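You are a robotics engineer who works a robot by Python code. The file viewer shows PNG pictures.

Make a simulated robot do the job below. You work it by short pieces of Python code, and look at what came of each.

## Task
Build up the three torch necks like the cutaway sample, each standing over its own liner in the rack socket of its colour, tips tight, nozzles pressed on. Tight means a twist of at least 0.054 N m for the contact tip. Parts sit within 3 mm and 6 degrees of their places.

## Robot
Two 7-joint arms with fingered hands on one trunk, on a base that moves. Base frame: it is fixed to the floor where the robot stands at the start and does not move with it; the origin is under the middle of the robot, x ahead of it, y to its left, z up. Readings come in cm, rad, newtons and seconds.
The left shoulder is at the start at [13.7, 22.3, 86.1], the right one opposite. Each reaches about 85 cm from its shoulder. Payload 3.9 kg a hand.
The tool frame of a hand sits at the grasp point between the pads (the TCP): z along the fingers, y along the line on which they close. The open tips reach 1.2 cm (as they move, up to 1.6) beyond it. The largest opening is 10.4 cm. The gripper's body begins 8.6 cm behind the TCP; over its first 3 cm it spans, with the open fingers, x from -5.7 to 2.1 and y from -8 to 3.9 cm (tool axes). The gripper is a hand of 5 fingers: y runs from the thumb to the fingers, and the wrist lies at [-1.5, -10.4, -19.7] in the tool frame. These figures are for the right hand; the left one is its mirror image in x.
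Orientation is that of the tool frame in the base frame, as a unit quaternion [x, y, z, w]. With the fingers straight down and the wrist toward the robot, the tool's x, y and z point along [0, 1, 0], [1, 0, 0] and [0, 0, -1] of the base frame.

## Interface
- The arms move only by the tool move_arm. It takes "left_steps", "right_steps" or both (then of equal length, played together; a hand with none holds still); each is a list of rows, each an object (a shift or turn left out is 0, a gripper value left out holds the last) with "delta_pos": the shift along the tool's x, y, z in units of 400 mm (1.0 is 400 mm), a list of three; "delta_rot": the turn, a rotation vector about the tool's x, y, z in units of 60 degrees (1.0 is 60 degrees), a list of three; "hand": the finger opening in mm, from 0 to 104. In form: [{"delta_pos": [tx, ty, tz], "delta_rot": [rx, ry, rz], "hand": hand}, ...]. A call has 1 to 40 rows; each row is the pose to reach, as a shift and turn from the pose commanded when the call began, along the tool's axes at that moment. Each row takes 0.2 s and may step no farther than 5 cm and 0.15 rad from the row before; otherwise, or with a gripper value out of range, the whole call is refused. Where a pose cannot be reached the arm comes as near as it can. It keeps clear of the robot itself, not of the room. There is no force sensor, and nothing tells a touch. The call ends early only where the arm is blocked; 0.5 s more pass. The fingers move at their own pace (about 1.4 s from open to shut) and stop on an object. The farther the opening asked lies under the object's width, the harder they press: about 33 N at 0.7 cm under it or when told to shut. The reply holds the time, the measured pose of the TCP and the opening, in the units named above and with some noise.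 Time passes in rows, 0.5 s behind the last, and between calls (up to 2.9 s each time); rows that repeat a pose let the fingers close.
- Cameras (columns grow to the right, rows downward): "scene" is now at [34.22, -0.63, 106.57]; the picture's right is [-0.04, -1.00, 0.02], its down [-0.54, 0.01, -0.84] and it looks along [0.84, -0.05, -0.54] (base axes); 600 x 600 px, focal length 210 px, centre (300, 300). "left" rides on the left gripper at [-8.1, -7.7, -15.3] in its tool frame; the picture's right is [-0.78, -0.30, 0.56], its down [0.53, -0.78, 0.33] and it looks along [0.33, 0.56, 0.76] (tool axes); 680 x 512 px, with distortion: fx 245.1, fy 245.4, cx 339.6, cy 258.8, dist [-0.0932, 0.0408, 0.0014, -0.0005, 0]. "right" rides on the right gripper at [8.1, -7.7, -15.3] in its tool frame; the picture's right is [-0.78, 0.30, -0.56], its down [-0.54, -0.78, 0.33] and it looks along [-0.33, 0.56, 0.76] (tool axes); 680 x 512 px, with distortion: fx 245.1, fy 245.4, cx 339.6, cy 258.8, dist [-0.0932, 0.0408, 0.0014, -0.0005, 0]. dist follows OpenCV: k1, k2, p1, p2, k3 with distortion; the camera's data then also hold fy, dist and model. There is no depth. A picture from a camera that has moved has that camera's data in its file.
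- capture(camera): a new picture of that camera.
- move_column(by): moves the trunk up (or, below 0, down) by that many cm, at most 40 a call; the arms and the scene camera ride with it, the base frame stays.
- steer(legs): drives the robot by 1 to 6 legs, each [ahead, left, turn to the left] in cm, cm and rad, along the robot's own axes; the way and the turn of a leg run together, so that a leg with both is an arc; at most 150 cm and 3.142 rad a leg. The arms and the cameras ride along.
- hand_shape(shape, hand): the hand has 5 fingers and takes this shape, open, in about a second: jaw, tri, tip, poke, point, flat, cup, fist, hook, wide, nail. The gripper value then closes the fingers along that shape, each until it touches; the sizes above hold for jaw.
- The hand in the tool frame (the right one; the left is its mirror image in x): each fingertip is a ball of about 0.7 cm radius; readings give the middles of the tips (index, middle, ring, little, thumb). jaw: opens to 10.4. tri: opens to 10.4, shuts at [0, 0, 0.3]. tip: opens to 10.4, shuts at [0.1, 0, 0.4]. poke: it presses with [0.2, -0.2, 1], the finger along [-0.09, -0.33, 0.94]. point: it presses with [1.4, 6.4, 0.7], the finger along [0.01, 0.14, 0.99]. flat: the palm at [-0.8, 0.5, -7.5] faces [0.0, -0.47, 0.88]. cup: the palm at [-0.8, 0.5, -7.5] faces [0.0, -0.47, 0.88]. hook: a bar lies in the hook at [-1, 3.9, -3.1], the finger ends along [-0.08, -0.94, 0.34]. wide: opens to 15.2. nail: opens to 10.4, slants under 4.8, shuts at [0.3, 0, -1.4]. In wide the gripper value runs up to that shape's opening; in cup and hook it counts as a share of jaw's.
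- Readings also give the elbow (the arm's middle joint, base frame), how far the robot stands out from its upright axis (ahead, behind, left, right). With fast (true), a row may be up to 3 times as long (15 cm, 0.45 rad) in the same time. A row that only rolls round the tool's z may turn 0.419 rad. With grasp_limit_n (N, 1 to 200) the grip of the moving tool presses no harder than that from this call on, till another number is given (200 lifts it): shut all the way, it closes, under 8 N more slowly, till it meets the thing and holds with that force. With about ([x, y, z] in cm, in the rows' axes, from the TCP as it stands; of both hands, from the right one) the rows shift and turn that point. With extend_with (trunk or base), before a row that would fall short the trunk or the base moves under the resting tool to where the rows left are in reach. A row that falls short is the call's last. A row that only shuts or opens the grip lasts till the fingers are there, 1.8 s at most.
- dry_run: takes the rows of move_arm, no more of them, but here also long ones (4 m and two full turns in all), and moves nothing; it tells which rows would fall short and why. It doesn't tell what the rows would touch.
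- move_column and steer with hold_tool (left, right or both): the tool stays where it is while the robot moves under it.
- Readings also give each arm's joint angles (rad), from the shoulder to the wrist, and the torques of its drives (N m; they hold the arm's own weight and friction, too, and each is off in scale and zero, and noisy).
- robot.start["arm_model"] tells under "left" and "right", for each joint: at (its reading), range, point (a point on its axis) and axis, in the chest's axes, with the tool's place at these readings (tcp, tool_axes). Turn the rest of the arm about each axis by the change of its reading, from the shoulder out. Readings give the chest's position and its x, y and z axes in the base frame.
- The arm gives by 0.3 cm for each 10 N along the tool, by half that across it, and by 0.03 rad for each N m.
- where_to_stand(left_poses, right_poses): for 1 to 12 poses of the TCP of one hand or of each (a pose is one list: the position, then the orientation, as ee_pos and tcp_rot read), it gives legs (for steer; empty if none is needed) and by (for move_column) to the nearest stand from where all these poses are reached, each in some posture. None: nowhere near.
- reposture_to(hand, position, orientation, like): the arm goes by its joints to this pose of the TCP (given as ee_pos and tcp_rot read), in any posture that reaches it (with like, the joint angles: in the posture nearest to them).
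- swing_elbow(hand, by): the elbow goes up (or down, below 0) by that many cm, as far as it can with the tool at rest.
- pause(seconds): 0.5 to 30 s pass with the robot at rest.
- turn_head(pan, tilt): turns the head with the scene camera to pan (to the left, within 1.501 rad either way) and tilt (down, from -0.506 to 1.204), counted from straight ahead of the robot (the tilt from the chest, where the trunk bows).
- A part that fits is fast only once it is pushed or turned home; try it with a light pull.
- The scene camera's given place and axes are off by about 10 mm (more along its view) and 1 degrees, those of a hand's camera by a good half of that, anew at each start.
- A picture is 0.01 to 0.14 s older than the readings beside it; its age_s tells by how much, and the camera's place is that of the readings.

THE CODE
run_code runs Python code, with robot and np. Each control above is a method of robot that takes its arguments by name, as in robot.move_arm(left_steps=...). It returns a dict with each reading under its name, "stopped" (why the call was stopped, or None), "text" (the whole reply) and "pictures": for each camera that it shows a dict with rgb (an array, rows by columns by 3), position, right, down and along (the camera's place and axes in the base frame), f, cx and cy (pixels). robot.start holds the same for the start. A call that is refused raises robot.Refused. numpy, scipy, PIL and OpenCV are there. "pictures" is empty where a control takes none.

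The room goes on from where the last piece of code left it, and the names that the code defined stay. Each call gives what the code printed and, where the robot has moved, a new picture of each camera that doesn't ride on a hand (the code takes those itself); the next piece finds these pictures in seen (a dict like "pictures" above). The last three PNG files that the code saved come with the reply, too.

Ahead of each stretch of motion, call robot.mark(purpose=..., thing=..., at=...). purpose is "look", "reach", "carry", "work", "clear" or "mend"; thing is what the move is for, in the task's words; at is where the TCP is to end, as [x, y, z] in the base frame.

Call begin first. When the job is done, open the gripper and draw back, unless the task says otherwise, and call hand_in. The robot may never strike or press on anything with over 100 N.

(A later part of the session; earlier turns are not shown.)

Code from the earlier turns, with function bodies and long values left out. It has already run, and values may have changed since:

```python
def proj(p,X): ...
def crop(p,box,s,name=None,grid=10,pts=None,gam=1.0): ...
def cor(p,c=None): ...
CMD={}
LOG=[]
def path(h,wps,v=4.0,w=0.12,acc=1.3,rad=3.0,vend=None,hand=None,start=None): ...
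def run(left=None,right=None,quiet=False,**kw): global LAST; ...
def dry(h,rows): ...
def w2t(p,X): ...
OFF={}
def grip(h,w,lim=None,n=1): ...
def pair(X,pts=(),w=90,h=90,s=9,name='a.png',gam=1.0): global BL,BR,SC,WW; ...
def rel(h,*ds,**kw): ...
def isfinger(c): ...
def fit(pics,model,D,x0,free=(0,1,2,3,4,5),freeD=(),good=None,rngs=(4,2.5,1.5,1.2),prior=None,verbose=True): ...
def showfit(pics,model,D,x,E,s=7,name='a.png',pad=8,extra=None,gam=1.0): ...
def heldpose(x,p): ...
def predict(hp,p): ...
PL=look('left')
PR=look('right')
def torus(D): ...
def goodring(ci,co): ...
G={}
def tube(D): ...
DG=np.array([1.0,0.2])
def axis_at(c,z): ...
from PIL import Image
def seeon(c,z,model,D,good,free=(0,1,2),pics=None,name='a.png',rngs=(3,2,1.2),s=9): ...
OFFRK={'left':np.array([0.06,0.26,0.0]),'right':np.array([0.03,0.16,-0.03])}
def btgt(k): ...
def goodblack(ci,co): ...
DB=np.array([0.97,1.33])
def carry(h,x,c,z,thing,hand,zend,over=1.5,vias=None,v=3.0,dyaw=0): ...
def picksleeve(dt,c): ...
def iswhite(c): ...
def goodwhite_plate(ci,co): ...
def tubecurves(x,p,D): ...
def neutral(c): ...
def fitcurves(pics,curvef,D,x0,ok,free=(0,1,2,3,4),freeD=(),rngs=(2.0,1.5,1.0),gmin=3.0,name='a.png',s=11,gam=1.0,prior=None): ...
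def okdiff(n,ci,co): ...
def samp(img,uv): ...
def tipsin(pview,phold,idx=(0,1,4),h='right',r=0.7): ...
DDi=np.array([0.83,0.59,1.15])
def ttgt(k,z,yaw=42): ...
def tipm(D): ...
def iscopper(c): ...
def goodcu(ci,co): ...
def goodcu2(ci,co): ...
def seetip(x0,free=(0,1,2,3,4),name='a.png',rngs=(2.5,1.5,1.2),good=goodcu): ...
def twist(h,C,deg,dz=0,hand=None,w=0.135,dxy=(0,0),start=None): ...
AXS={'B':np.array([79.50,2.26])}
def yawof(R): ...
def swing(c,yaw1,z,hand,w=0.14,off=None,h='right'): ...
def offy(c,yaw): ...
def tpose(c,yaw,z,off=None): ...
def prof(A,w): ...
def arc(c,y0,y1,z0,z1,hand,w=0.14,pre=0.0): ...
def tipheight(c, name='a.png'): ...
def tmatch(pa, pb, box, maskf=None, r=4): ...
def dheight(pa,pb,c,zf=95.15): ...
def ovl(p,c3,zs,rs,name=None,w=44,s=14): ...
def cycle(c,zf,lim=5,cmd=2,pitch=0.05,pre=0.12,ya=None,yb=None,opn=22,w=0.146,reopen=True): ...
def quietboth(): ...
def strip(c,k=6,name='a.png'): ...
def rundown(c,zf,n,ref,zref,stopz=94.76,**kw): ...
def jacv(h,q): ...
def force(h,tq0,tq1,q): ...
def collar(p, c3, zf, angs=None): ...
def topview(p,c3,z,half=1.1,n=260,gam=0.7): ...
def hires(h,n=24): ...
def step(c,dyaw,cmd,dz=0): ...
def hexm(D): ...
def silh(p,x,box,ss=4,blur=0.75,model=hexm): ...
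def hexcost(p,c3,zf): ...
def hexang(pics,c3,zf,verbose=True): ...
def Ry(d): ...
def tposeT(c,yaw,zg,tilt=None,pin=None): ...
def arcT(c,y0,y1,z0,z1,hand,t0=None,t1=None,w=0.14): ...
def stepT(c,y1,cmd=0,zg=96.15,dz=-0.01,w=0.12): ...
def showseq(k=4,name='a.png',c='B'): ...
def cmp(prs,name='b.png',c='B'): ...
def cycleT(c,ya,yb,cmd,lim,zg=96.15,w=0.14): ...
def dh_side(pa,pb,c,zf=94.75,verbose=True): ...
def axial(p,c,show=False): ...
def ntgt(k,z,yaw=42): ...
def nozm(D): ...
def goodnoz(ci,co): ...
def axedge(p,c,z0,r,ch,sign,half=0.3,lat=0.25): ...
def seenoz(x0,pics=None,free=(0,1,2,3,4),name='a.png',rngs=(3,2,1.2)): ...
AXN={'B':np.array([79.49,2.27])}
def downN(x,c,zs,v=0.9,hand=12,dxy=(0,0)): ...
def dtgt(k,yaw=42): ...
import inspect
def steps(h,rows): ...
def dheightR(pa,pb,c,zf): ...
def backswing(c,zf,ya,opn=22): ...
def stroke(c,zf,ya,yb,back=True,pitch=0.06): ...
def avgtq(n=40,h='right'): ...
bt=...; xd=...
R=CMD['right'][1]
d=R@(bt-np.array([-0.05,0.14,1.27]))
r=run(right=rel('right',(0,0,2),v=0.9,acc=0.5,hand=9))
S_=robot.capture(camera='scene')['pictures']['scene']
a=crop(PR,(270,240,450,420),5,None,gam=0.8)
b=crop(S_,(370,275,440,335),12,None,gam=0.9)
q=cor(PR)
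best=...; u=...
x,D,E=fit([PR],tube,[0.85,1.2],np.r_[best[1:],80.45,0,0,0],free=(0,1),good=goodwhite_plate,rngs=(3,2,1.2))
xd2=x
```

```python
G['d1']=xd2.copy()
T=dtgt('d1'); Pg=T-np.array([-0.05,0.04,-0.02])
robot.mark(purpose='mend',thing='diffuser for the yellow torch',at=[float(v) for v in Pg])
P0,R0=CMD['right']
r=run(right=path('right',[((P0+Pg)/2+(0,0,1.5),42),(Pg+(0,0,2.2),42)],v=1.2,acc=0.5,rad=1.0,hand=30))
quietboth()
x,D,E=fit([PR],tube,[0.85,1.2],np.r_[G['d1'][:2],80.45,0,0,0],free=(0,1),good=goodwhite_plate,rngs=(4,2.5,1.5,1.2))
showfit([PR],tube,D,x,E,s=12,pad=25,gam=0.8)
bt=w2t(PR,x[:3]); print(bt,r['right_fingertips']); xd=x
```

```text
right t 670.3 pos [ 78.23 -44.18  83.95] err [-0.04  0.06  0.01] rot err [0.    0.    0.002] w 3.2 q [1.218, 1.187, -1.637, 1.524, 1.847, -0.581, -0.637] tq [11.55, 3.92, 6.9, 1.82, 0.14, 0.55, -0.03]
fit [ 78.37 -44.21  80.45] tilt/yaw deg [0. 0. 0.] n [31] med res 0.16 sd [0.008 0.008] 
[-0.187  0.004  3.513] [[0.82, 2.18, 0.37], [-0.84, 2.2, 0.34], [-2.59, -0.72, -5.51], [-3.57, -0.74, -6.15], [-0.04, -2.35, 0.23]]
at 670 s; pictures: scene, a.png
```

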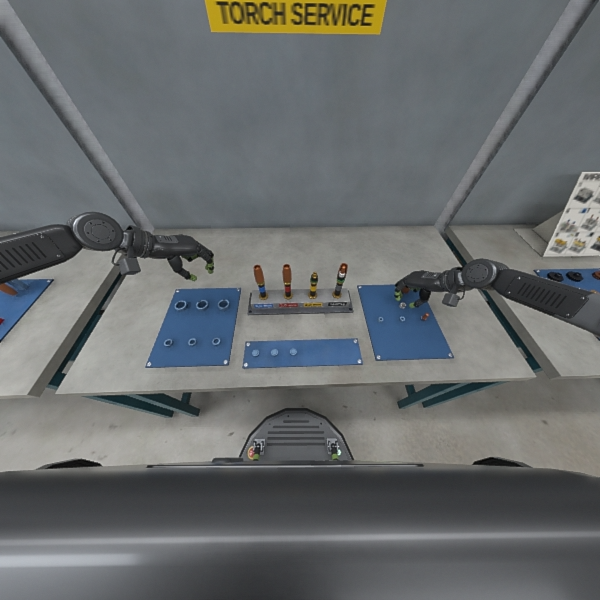

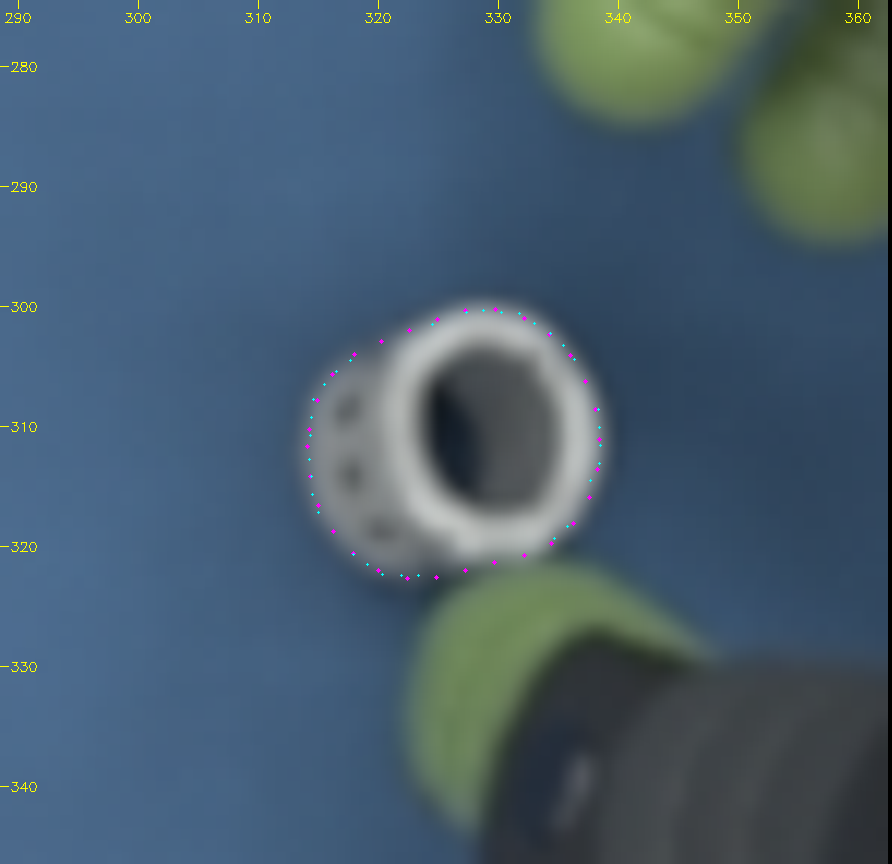

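```python
R=CMD['right'][1]; d=R@(bt-np.array([-0.05,0.14,1.3])); print(d)
r=run(right=rel('right',d*np.array([1,1,0.4]),d,v=0.8,acc=0.45,hand=30))
quietboth()
x,D,E=fit([PR],tube,[0.85,1.2],np.r_[xd[:2],80.45,0,0,0],free=(0,1),good=goodwhite_plate,rngs=(3,2,1.2))
showfit([PR],tube,D,x,E,s=12,pad=25,gam=0.8); print(w2t(PR,x[:3]),r['right_fingertips'])
u=proj(cor(PL),np.array([np.r_[xd[:2],81]]))[0]
crop(PL,(u[0]-30,max(u[1]-25,0),u[0]+30,u[1]+25),14,'b.png',gam=0.8);
```

```text
[-0.01  -0.193 -2.213]
right t 671.5 pos [ 78.34 -44.47  81.62] err [ 0.08 -0.04 -0.11] rot err [0.    0.    0.002] w 3.21 q [1.164, 1.161, -1.627, 1.475, 1.878, -0.548, -0.695] tq [11.31, 5.78, 6.74, 2.09, 0.17, 0.6, -0.11]
fit [ 78.29 -44.2   80.45] tilt/yaw deg [0. 0. 0.] n [36] med res 0.12 sd [0.007 0.007] 
[0.029 0.139 1.291] [[0.82, 2.18, 0.37], [-0.84, 2.2, 0.34], [-2.59, -0.72, -5.51], [-3.57, -0.74, -6.15], [-0.04, -2.35, 0.23]]
at 672 s; pictures: scene, a.png, b.png
```

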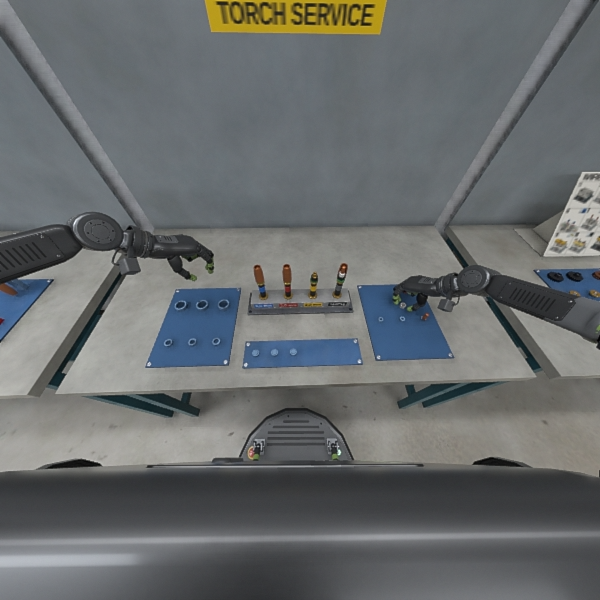

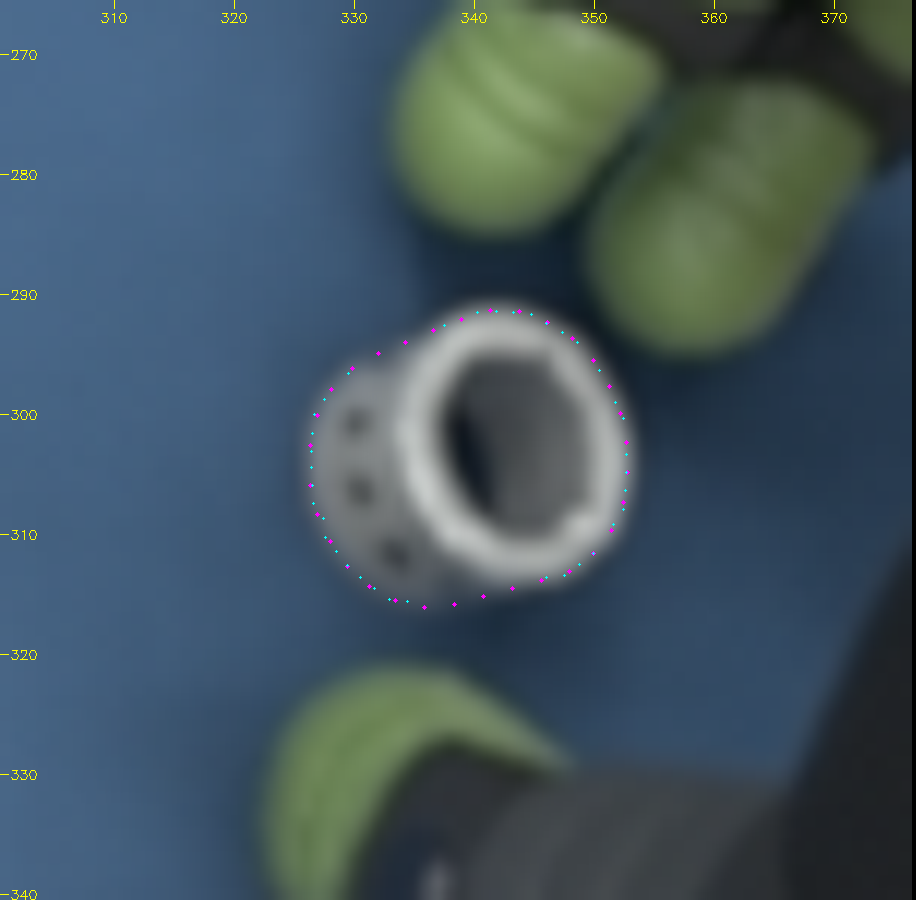

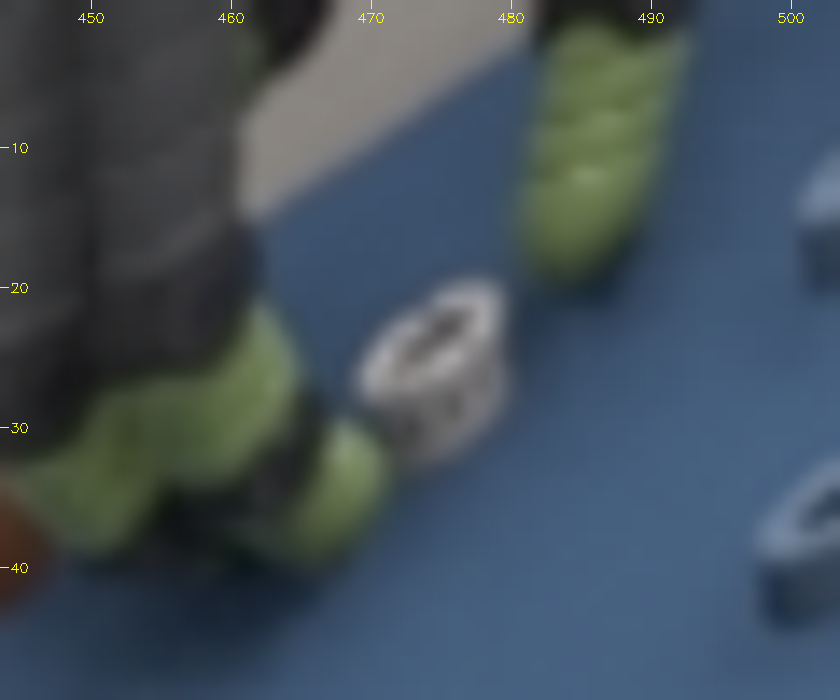

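```python
r=grip('right',9,5,n=4)
quietboth()
x,D,E=fit([PR],tube,[0.85,1.2],np.r_[xd[:2],80.45,0,0,0],free=(0,1),good=goodwhite_plate,rngs=(3,2,1.2))
showfit([PR],tube,D,x,E,s=12,pad=25,gam=0.8); print(w2t(PR,x[:3]))
crop(PL,(u[0]-30,max(u[1]-25,0),u[0]+30,u[1]+25),14,'b.png',gam=0.8);
```

```text
right t 673.6 pos [ 78.3  -44.48  81.64] err [ 0.04 -0.05 -0.09] rot err [0.    0.    0.002] w 1.33 q [1.164, 1.162, -1.627, 1.477, 1.878, -0.546, -0.695] tq [12.1, 5.16, 6.51, 1.85, 0.15, 0.5, -0.06]
  tips [0.92, 1.4, 0.35] [-0.92, 1.28, 0.3] [0.01, -1.15, 0.22]
fit [ 78.41 -44.15  80.45] tilt/yaw deg [0. 0. 0.] n [19] med res 0.09 sd [0.012 0.011] 
[-0.029  0.294  1.304]
at 674 s; pictures: scene, a.png, b.png
```

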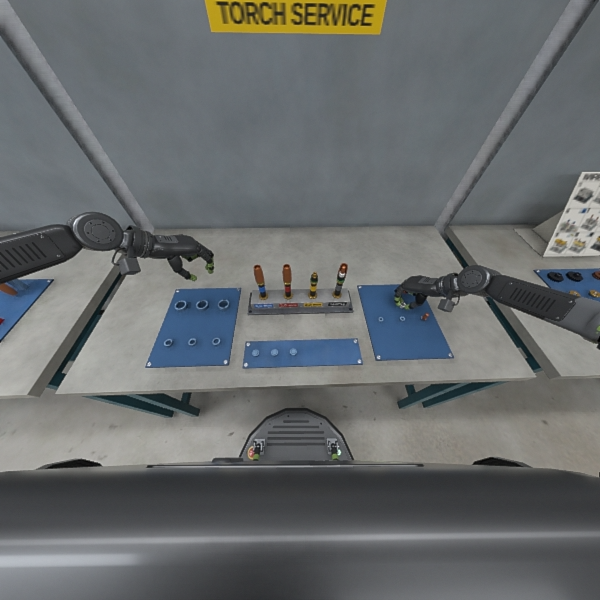

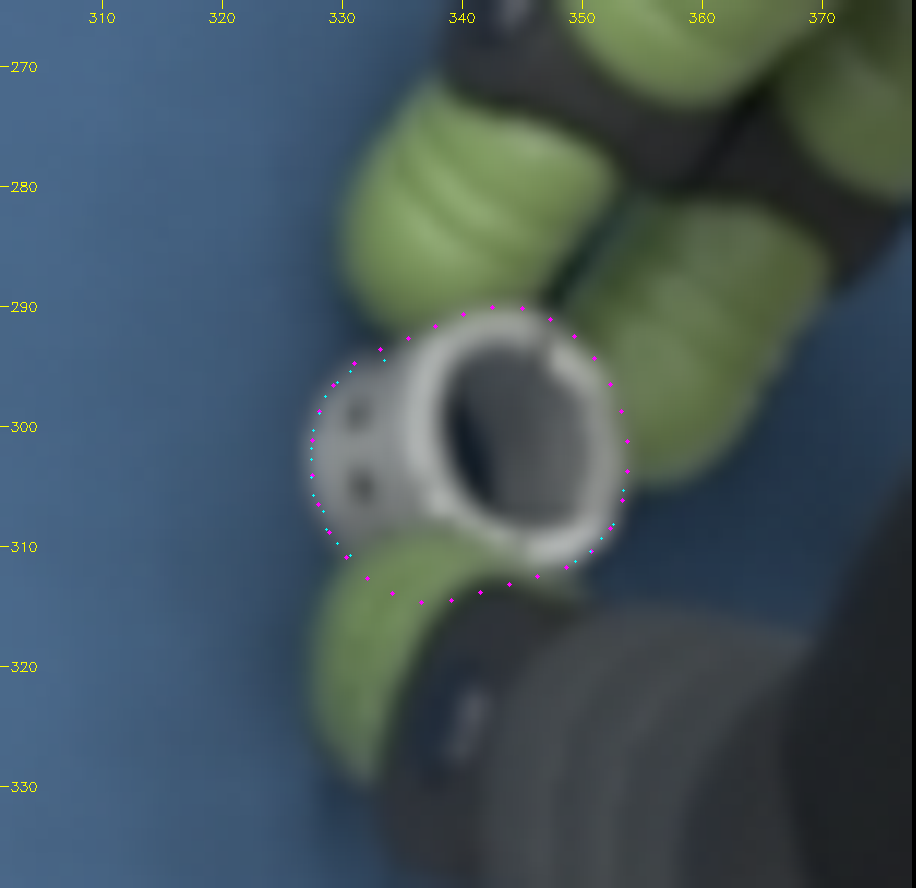

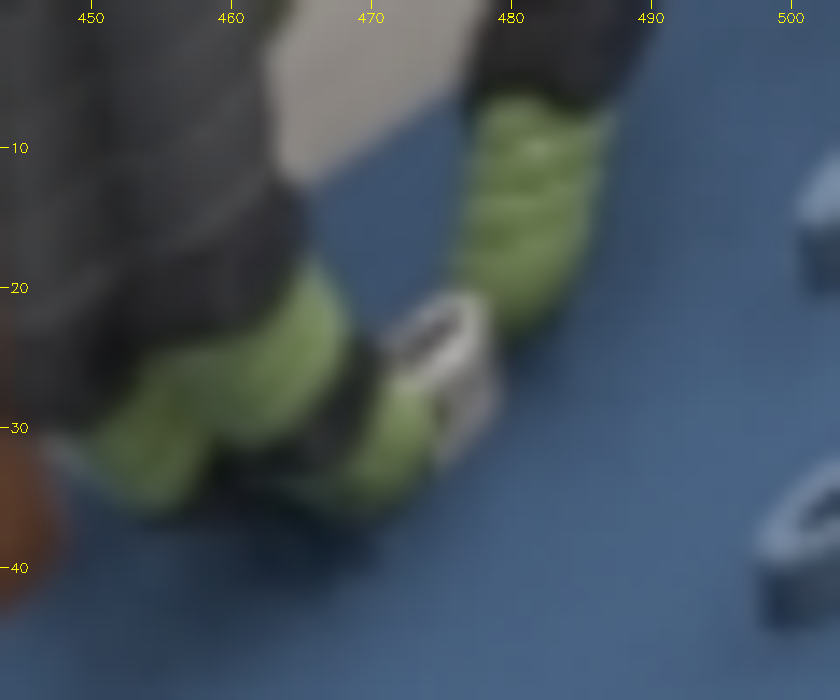

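```python
r=grip('right',5,5,n=2)
quietboth()
x,D,E=fit([PR],tube,[0.85,1.2],np.r_[xd[:2],80.45,0,0,0],free=(0,1),good=goodwhite_plate,rngs=(3,2,1.2))
bt=w2t(PR,x[:3]); print(bt); showfit([PR],tube,D,x,E,s=12,pad=25,gam=0.8,name='b.png')
if np.linalg.norm(bt[:2])<0.6 and len(E[0])>10:
    robot.mark(purpose='carry',thing='diffuser for the yellow torch',at=[80.0,-13.8,94.8])
    r=run(right=rel('right',(0,0,2),v=0.8,acc=0.4,hand=5))
    OFF['right']=np.array(r['right_ee_pos'])-CMD['right'][0]
    quietboth()
    x,D,E=fit([PR],tube,[0.85,1.2],np.r_[x[:2],82.45,0,0,0],free=(0,1),good=goodwhite_plate,rngs=(3,2,1.2))
    showfit([PR],tube,D,x,E,s=12,pad=25,gam=0.8); print(w2t(PR,x[:3]),r['right_fingertips'])
```

```text
right t 674.2 pos [ 78.3  -44.48  81.64] err [ 0.04 -0.05 -0.09] rot err [0.    0.    0.002] w 1.33 q [1.164, 1.162, -1.627, 1.477, 1.878, -0.548, -0.695] tq [11.66, 5.19, 6.43, 1.66, 0.13, 0.54, -0.08]
  tips [0.79, 1.36, 0.41] [-0.92, 1.28, 0.3] [0.01, -1.15, 0.22]
fit [ 78.41 -44.15  80.45] tilt/yaw deg [0. 0. 0.] n [16] med res 0.1 sd [0.013 0.014] 
[-0.038  0.292  1.318]
right t 675.5 pos [ 78.26 -44.48  83.8 ] err [ 0.   -0.05  0.07] rot err [ 0.  0. -0.] w 1.33 q [1.199, 1.187, -1.618, 1.515, 1.847, -0.583, -0.648] tq [12.01, 4.95, 6.86, 2.05, 0.12, 0.5, -0.05]
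fit [ 78.49 -44.12  82.45] tilt/yaw deg [0. 0. 0.] n [19] med res 0.14 sd [0.012 0.012] 
[-0.029  0.282  1.299] [[0.79, 1.36, 0.41], [-0.92, 1.28, 0.3], [-2.41, -0.6, -6.37], [-3.66, -0.56, -6.87], [0.01, -1.15, 0.22]]
at 676 s; pictures: scene, b.png, a.png
```

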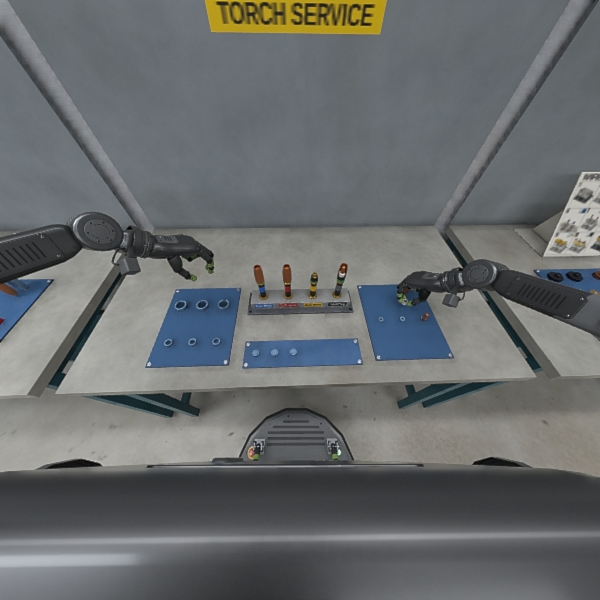

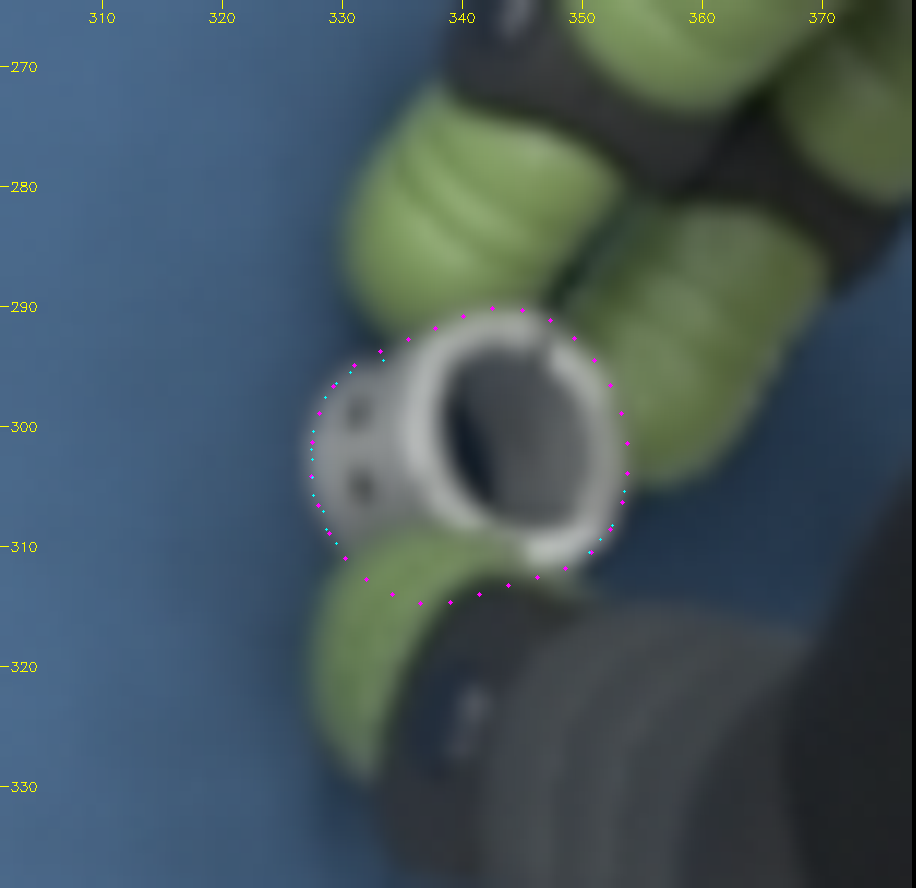

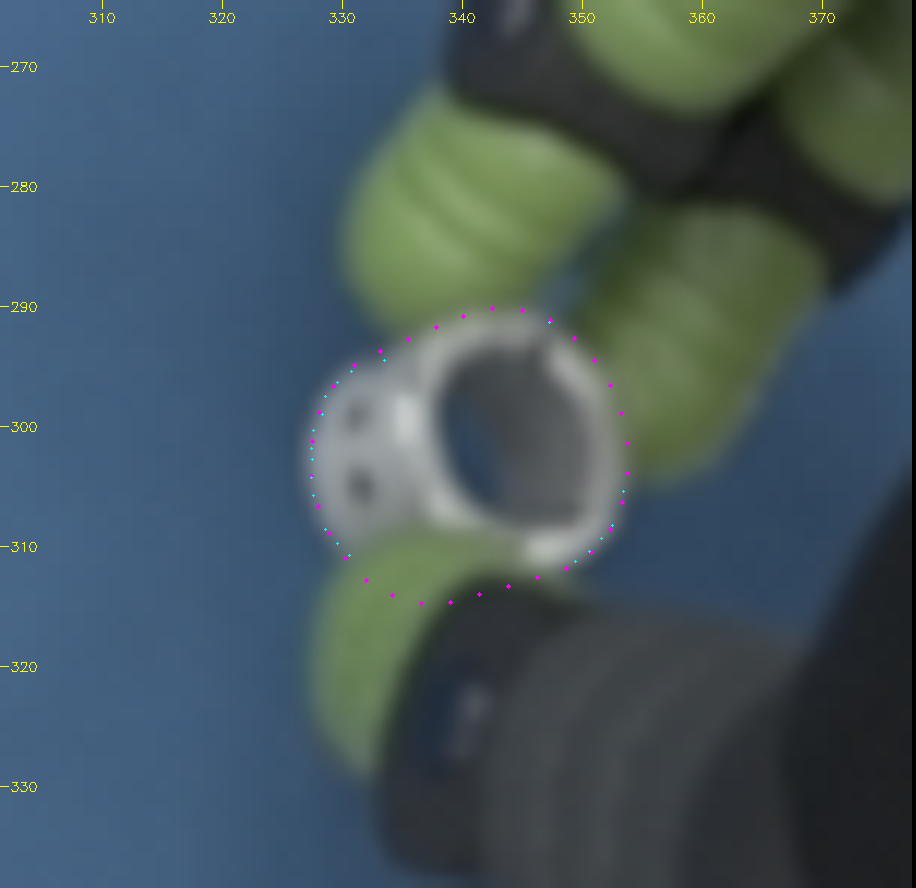

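```python
hp=heldpose(x,PR)
AXS['Y']=np.array([80.12,-13.70]); AXN['Y']=AXS['Y'].copy()
OFFRK['right']=np.array([-0.05,0.1,-0.03])
rows=carry('right',x,'Y',95.3,'diffuser for the yellow torch',5,94.8,over=1.0,vias=lambda P0,R0,Pt,Rt:[(P0+(-0.8,2.5,5),R0),(np.array([73.6,-27,96]),Rt),(np.array([74.8,-17.5,98.4]),Rt),(Pt+(-1.5,-0.8,1.4),Rt)],v=4)
t=dry('right',rows); print(t)
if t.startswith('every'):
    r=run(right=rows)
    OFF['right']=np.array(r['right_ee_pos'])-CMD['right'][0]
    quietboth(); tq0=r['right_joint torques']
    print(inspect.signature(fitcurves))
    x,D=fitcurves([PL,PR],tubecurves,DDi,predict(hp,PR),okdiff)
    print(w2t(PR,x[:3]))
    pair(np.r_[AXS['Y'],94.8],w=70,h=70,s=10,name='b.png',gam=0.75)
```

```text
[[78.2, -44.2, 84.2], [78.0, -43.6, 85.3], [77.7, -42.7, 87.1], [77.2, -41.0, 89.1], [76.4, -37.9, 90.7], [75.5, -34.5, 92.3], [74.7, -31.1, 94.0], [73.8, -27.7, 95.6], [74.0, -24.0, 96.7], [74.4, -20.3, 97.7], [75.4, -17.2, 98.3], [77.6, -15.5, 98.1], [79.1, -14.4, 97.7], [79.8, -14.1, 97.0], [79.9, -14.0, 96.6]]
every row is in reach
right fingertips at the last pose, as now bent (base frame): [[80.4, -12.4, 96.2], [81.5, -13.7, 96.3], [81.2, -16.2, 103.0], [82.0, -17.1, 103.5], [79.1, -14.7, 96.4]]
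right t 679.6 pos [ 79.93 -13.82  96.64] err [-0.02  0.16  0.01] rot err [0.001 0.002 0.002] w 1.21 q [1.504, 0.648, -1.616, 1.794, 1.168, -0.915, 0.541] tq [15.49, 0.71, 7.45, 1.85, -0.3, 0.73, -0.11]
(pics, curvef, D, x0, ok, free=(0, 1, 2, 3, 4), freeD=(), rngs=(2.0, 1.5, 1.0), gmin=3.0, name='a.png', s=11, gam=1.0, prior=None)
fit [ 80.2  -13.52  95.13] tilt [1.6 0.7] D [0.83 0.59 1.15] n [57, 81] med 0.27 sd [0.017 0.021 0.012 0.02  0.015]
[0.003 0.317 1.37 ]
at 680 s; pictures: scene, a.png, b.png
```

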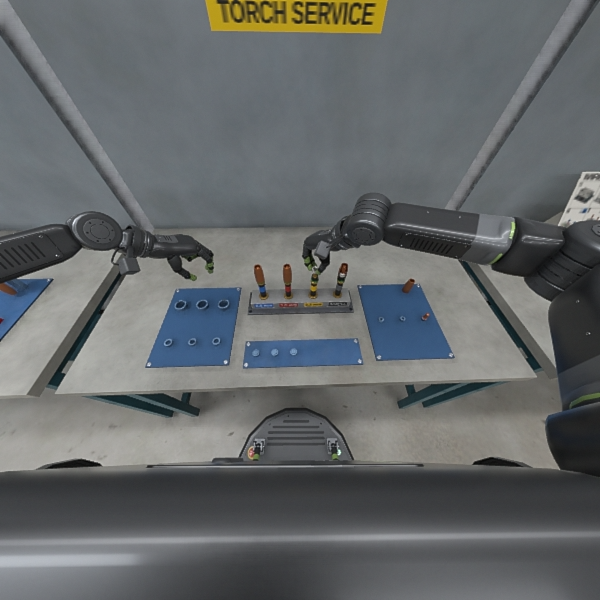

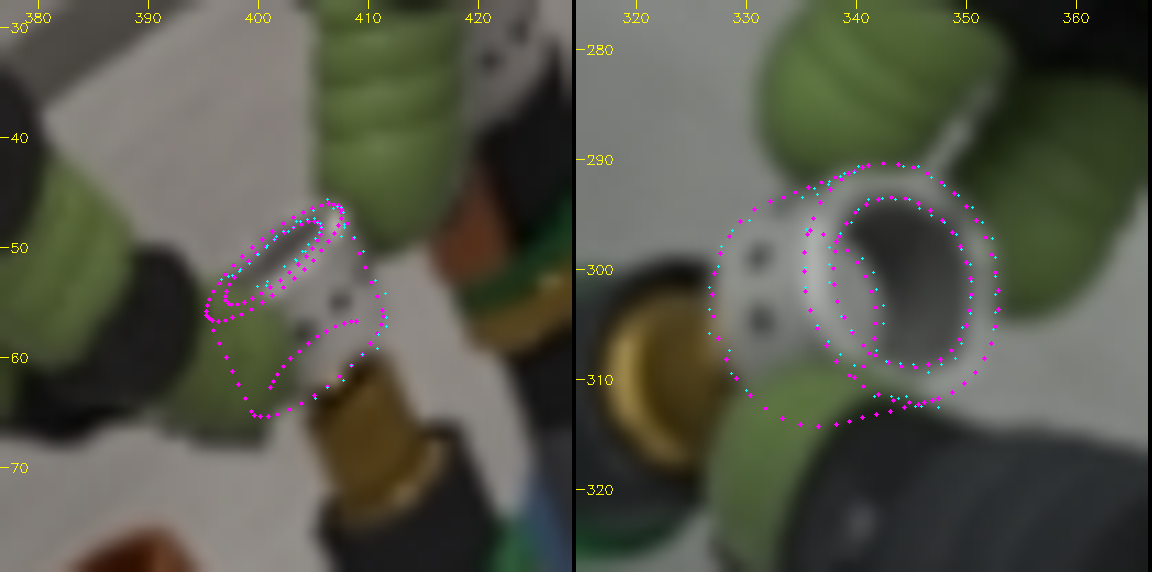

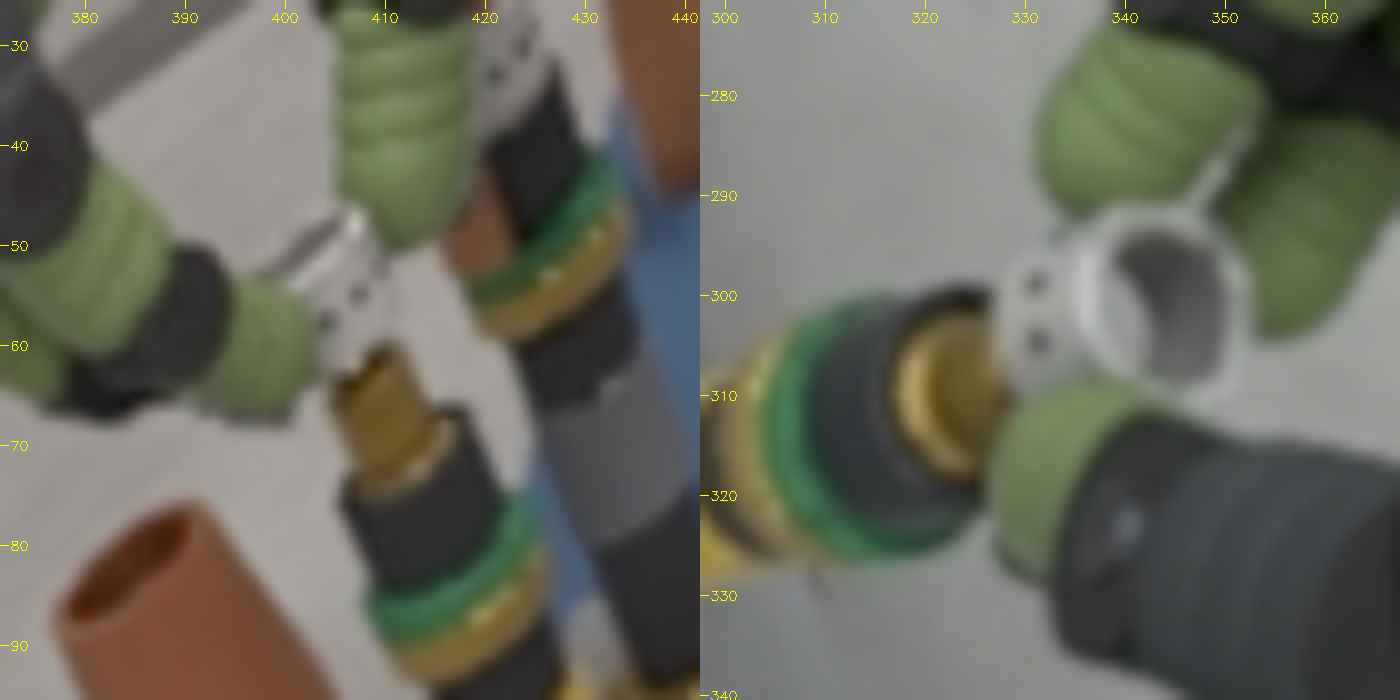

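```python
xdif=x.copy()
xs=seeon(AXS['Y'],92.12,tube,DB,goodblack,free=(0,1),name='a.png',s=11)
def goodbrass(ci,co):
    b=lambda c:(c[...,0]>c[...,2]*1.6)&(c[...,1]>c[...,2]*1.4)&(c[...,0]>c[...,1])
    return b(ci)&~b(co)&~isfinger(co)
xst=seeon(AXS['Y'],93.6,tube,[0.5,1.1],goodbrass,free=(0,1),name='b.png',s=11)
xg=seeon(AXS['Y'],91.85,torus,DG+np.array([0.0,0]),goodring,free=(0,1,2),name='c.png',s=11)
```

```text
fit [ 80.09 -13.72  92.12] tilt/yaw deg [0. 0. 0.] n [26, 13] med res 0.2 sd [0.01  0.011] 
fit [ 79.98 -13.41  93.6 ] tilt/yaw deg [0. 0. 0.] n [16, 2] med res 0.35 sd [0.02  0.039] 
fit [ 80.15 -13.74  91.76] tilt/yaw deg [0. 0. 0.] n [13, 26] med res 0.15 sd [0.014 0.011 0.022]
at 680 s; pictures: a.png, b.png, c.png
```

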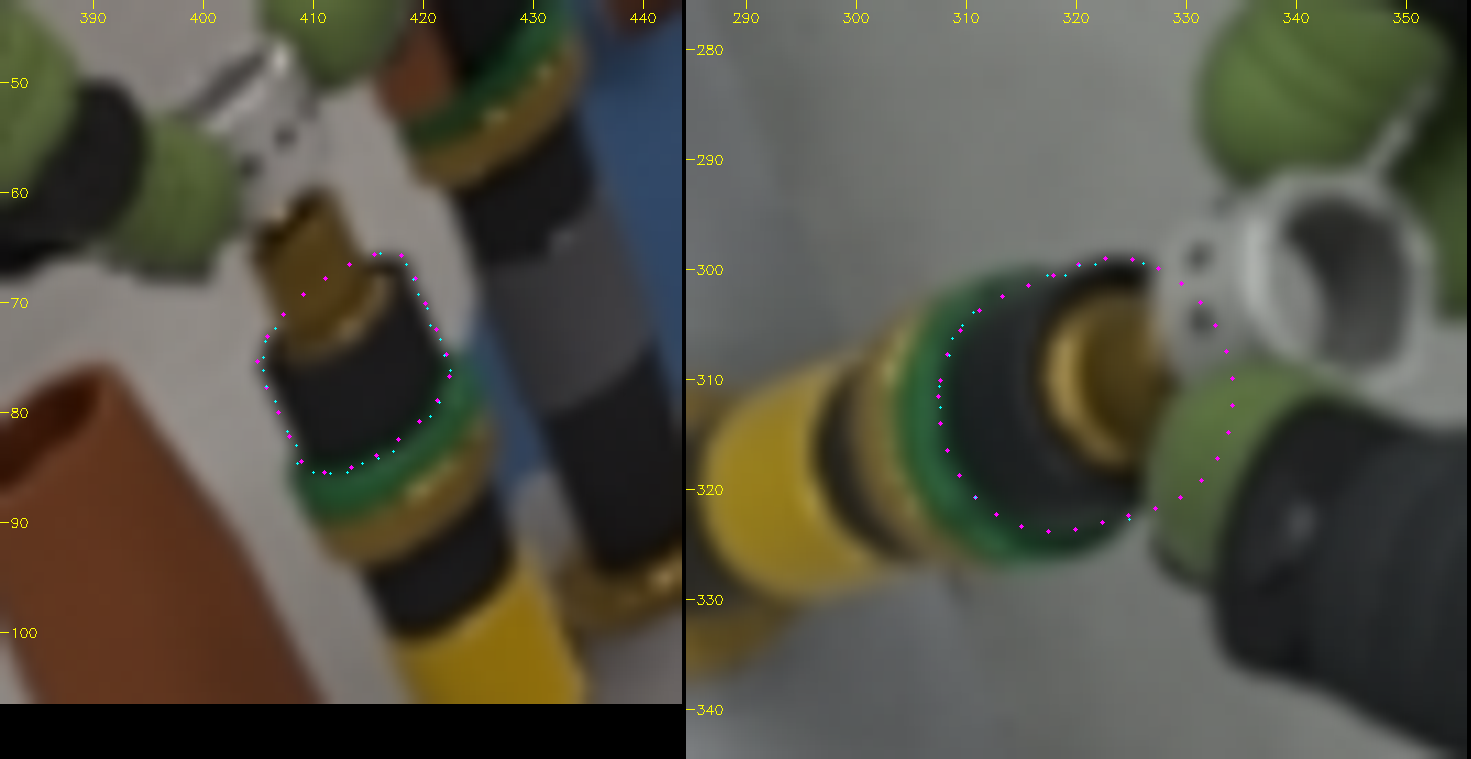

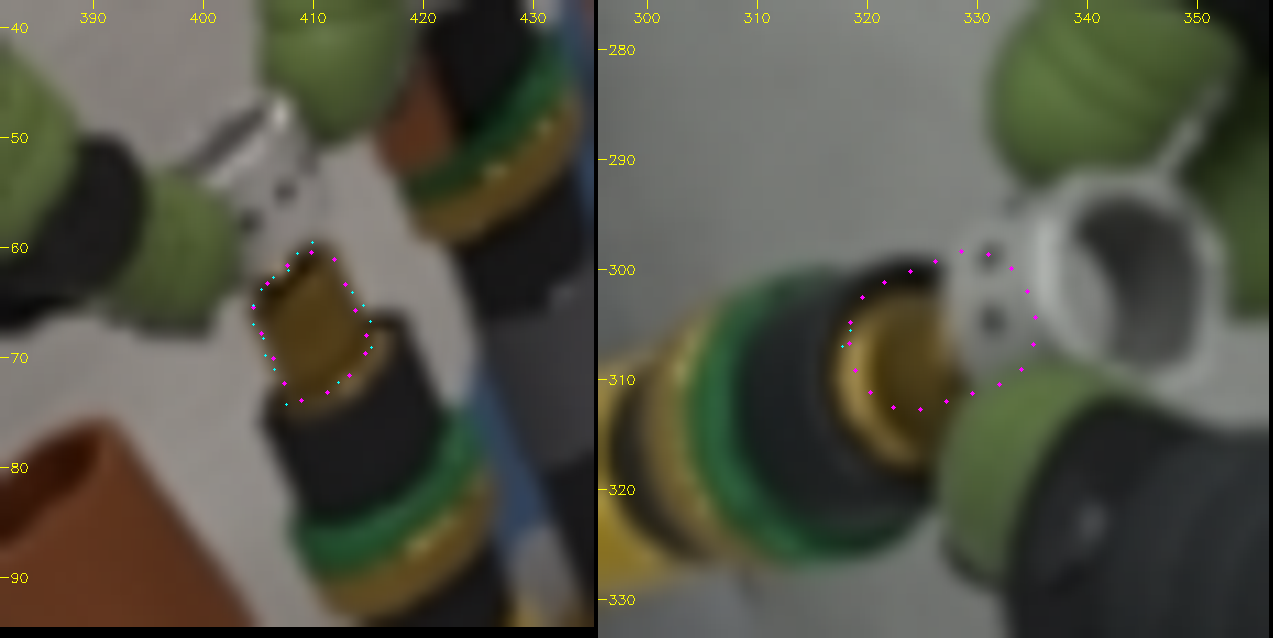

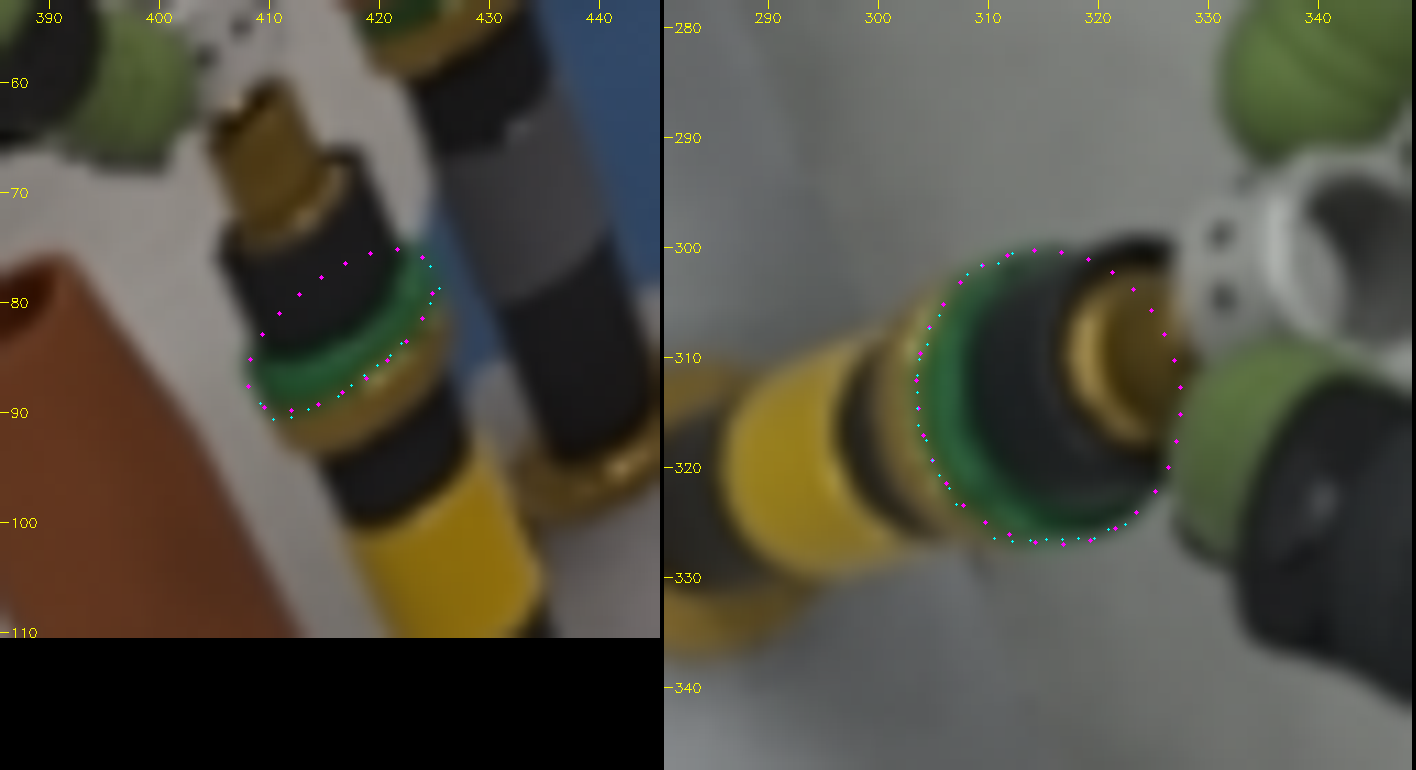

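```python
AXS['Y']=np.array([80.11,-13.72]); AXN['Y']=AXS['Y'].copy()
x=xdif.copy(); hp=heldpose(x,PR)
r=run(right=downN(x,'Y',[94.92],v=0.2,hand=5))
OFF['right']=np.array(r['right_ee_pos'])-CMD['right'][0]
quietboth(); tq0=r['right_joint torques']
x,D=fitcurves([PL,PR],tubecurves,DDi,predict(hp,PR),okdiff)
xs=seeon(AXS['Y'],92.12,tube,DB,goodblack,free=(0,1),name='c.png',s=8)
pair(np.r_[AXS['Y'],94.8],w=60,h=60,s=11,name='b.png',gam=0.75)
```

```text
right t 680.5 pos [ 79.74 -14.02  96.37] err [-0.1   0.12 -0.05] rot err [ 0.003 -0.001  0.002] w 1.21 q [1.508, 0.644, -1.623, 1.808, 1.138, -0.932, 0.559] tq [16.28, 0.66, 7.45, 1.3, -0.32, 0.57, -0.08]
fit [ 80.02 -13.64  95.02] tilt [ 2.4 -1.9] D [0.83 0.59 1.15] n [60, 83] med 0.29 sd [0.014 0.016 0.012 0.016 0.011]
fit [ 80.11 -13.7   92.12] tilt/yaw deg [0. 0. 0.] n [23, 15] med res 0.2 sd [0.011 0.011]
at 680 s; pictures: scene, a.png, c.png, b.png
```

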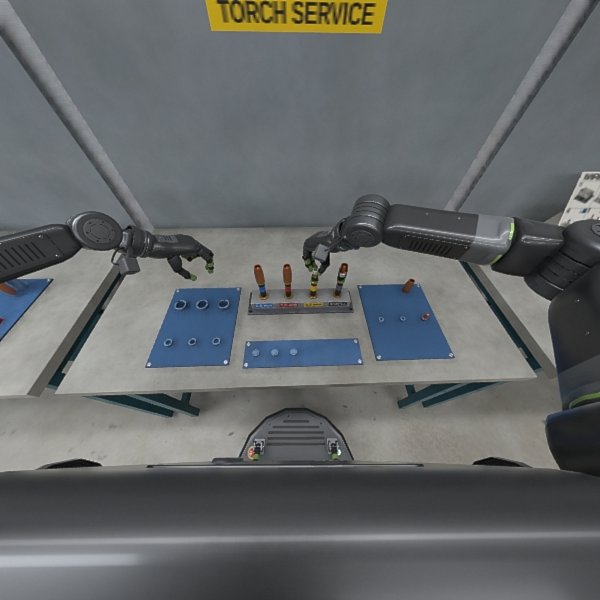

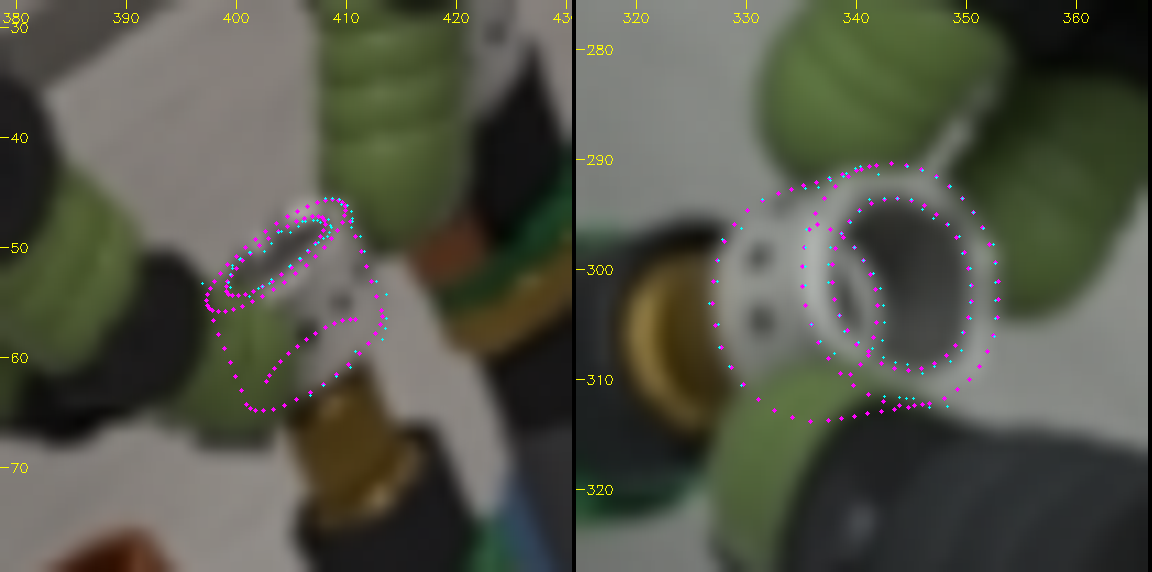

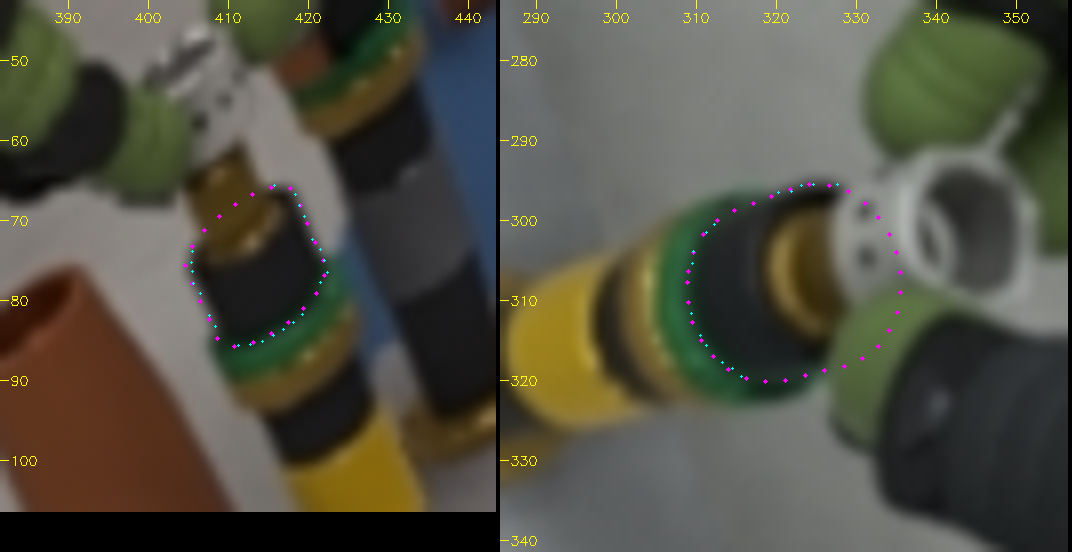

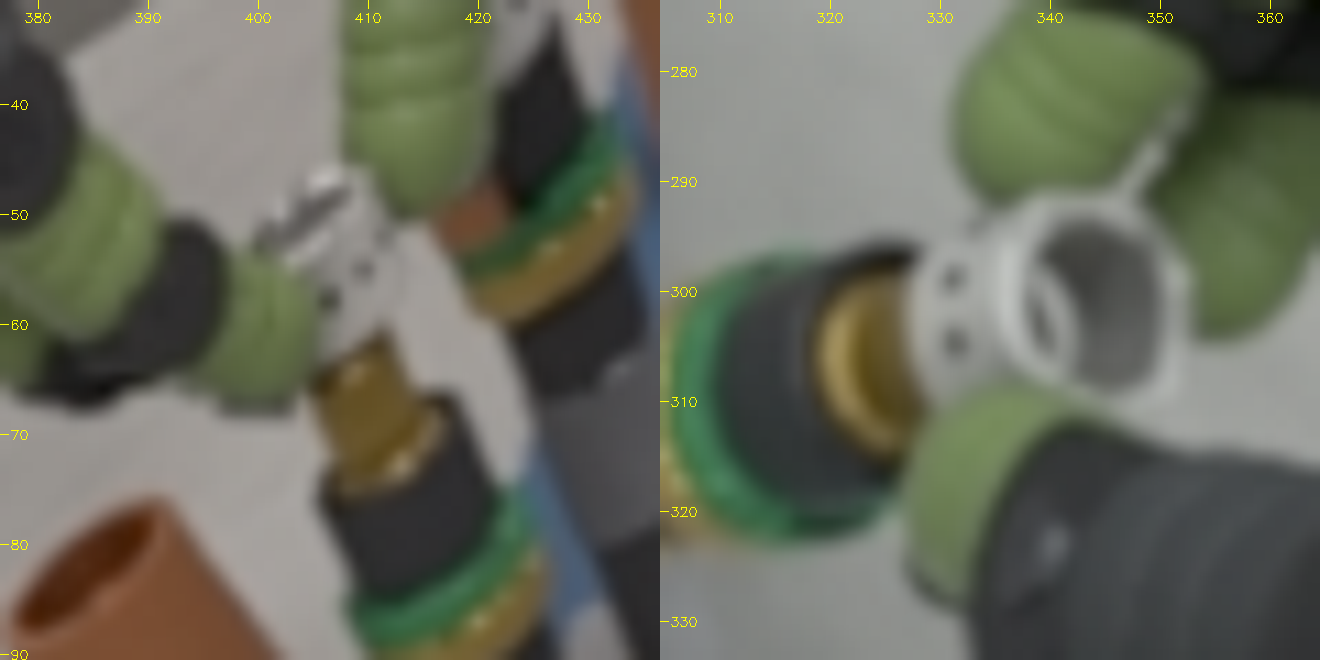

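```python
hp=heldpose(x,PR)
d=np.array([0.08,-0.06,0])
r=run(right=rel('right',d+(0,0,-0.15),d+(0,0,-0.9),v=0.3,acc=0.3,hand=5))
force('right',tq0,r['right_joint torques'],r['right_joint angles'])
quietboth()
x,D=fitcurves([PL,PR],tubecurves,DDi,predict(hp,PR),okdiff); print(w2t(PR,x[:3]))
pair(np.r_[AXS['Y'],94.3],w=60,h=60,s=11,name='b.png',gam=0.75)
```

```text
right t 681.6 pos [ 79.96 -14.06  95.59] err [0.04 0.14 0.07] rot err [ 0.003 -0.001  0.002] w 1.21 q [1.491, 0.642, -1.628, 1.799, 1.122, -0.92, 0.557] tq [15.4, 0.34, 7.22, 1.57, -0.48, 0.66, -0.04]
  force on hand [-1.  -1.1  1.6] resid [-0.38  0.06  0.07  0.41 -0.12 -0.03  0.03]
fit [ 80.1  -13.71  94.12] tilt [0.1 4.3] D [0.83 0.59 1.15] n [55, 70] med 0.24 sd [0.018 0.015 0.01  0.014 0.016]
[0.053 0.278 1.368]
at 682 s; pictures: scene, a.png, b.png
```

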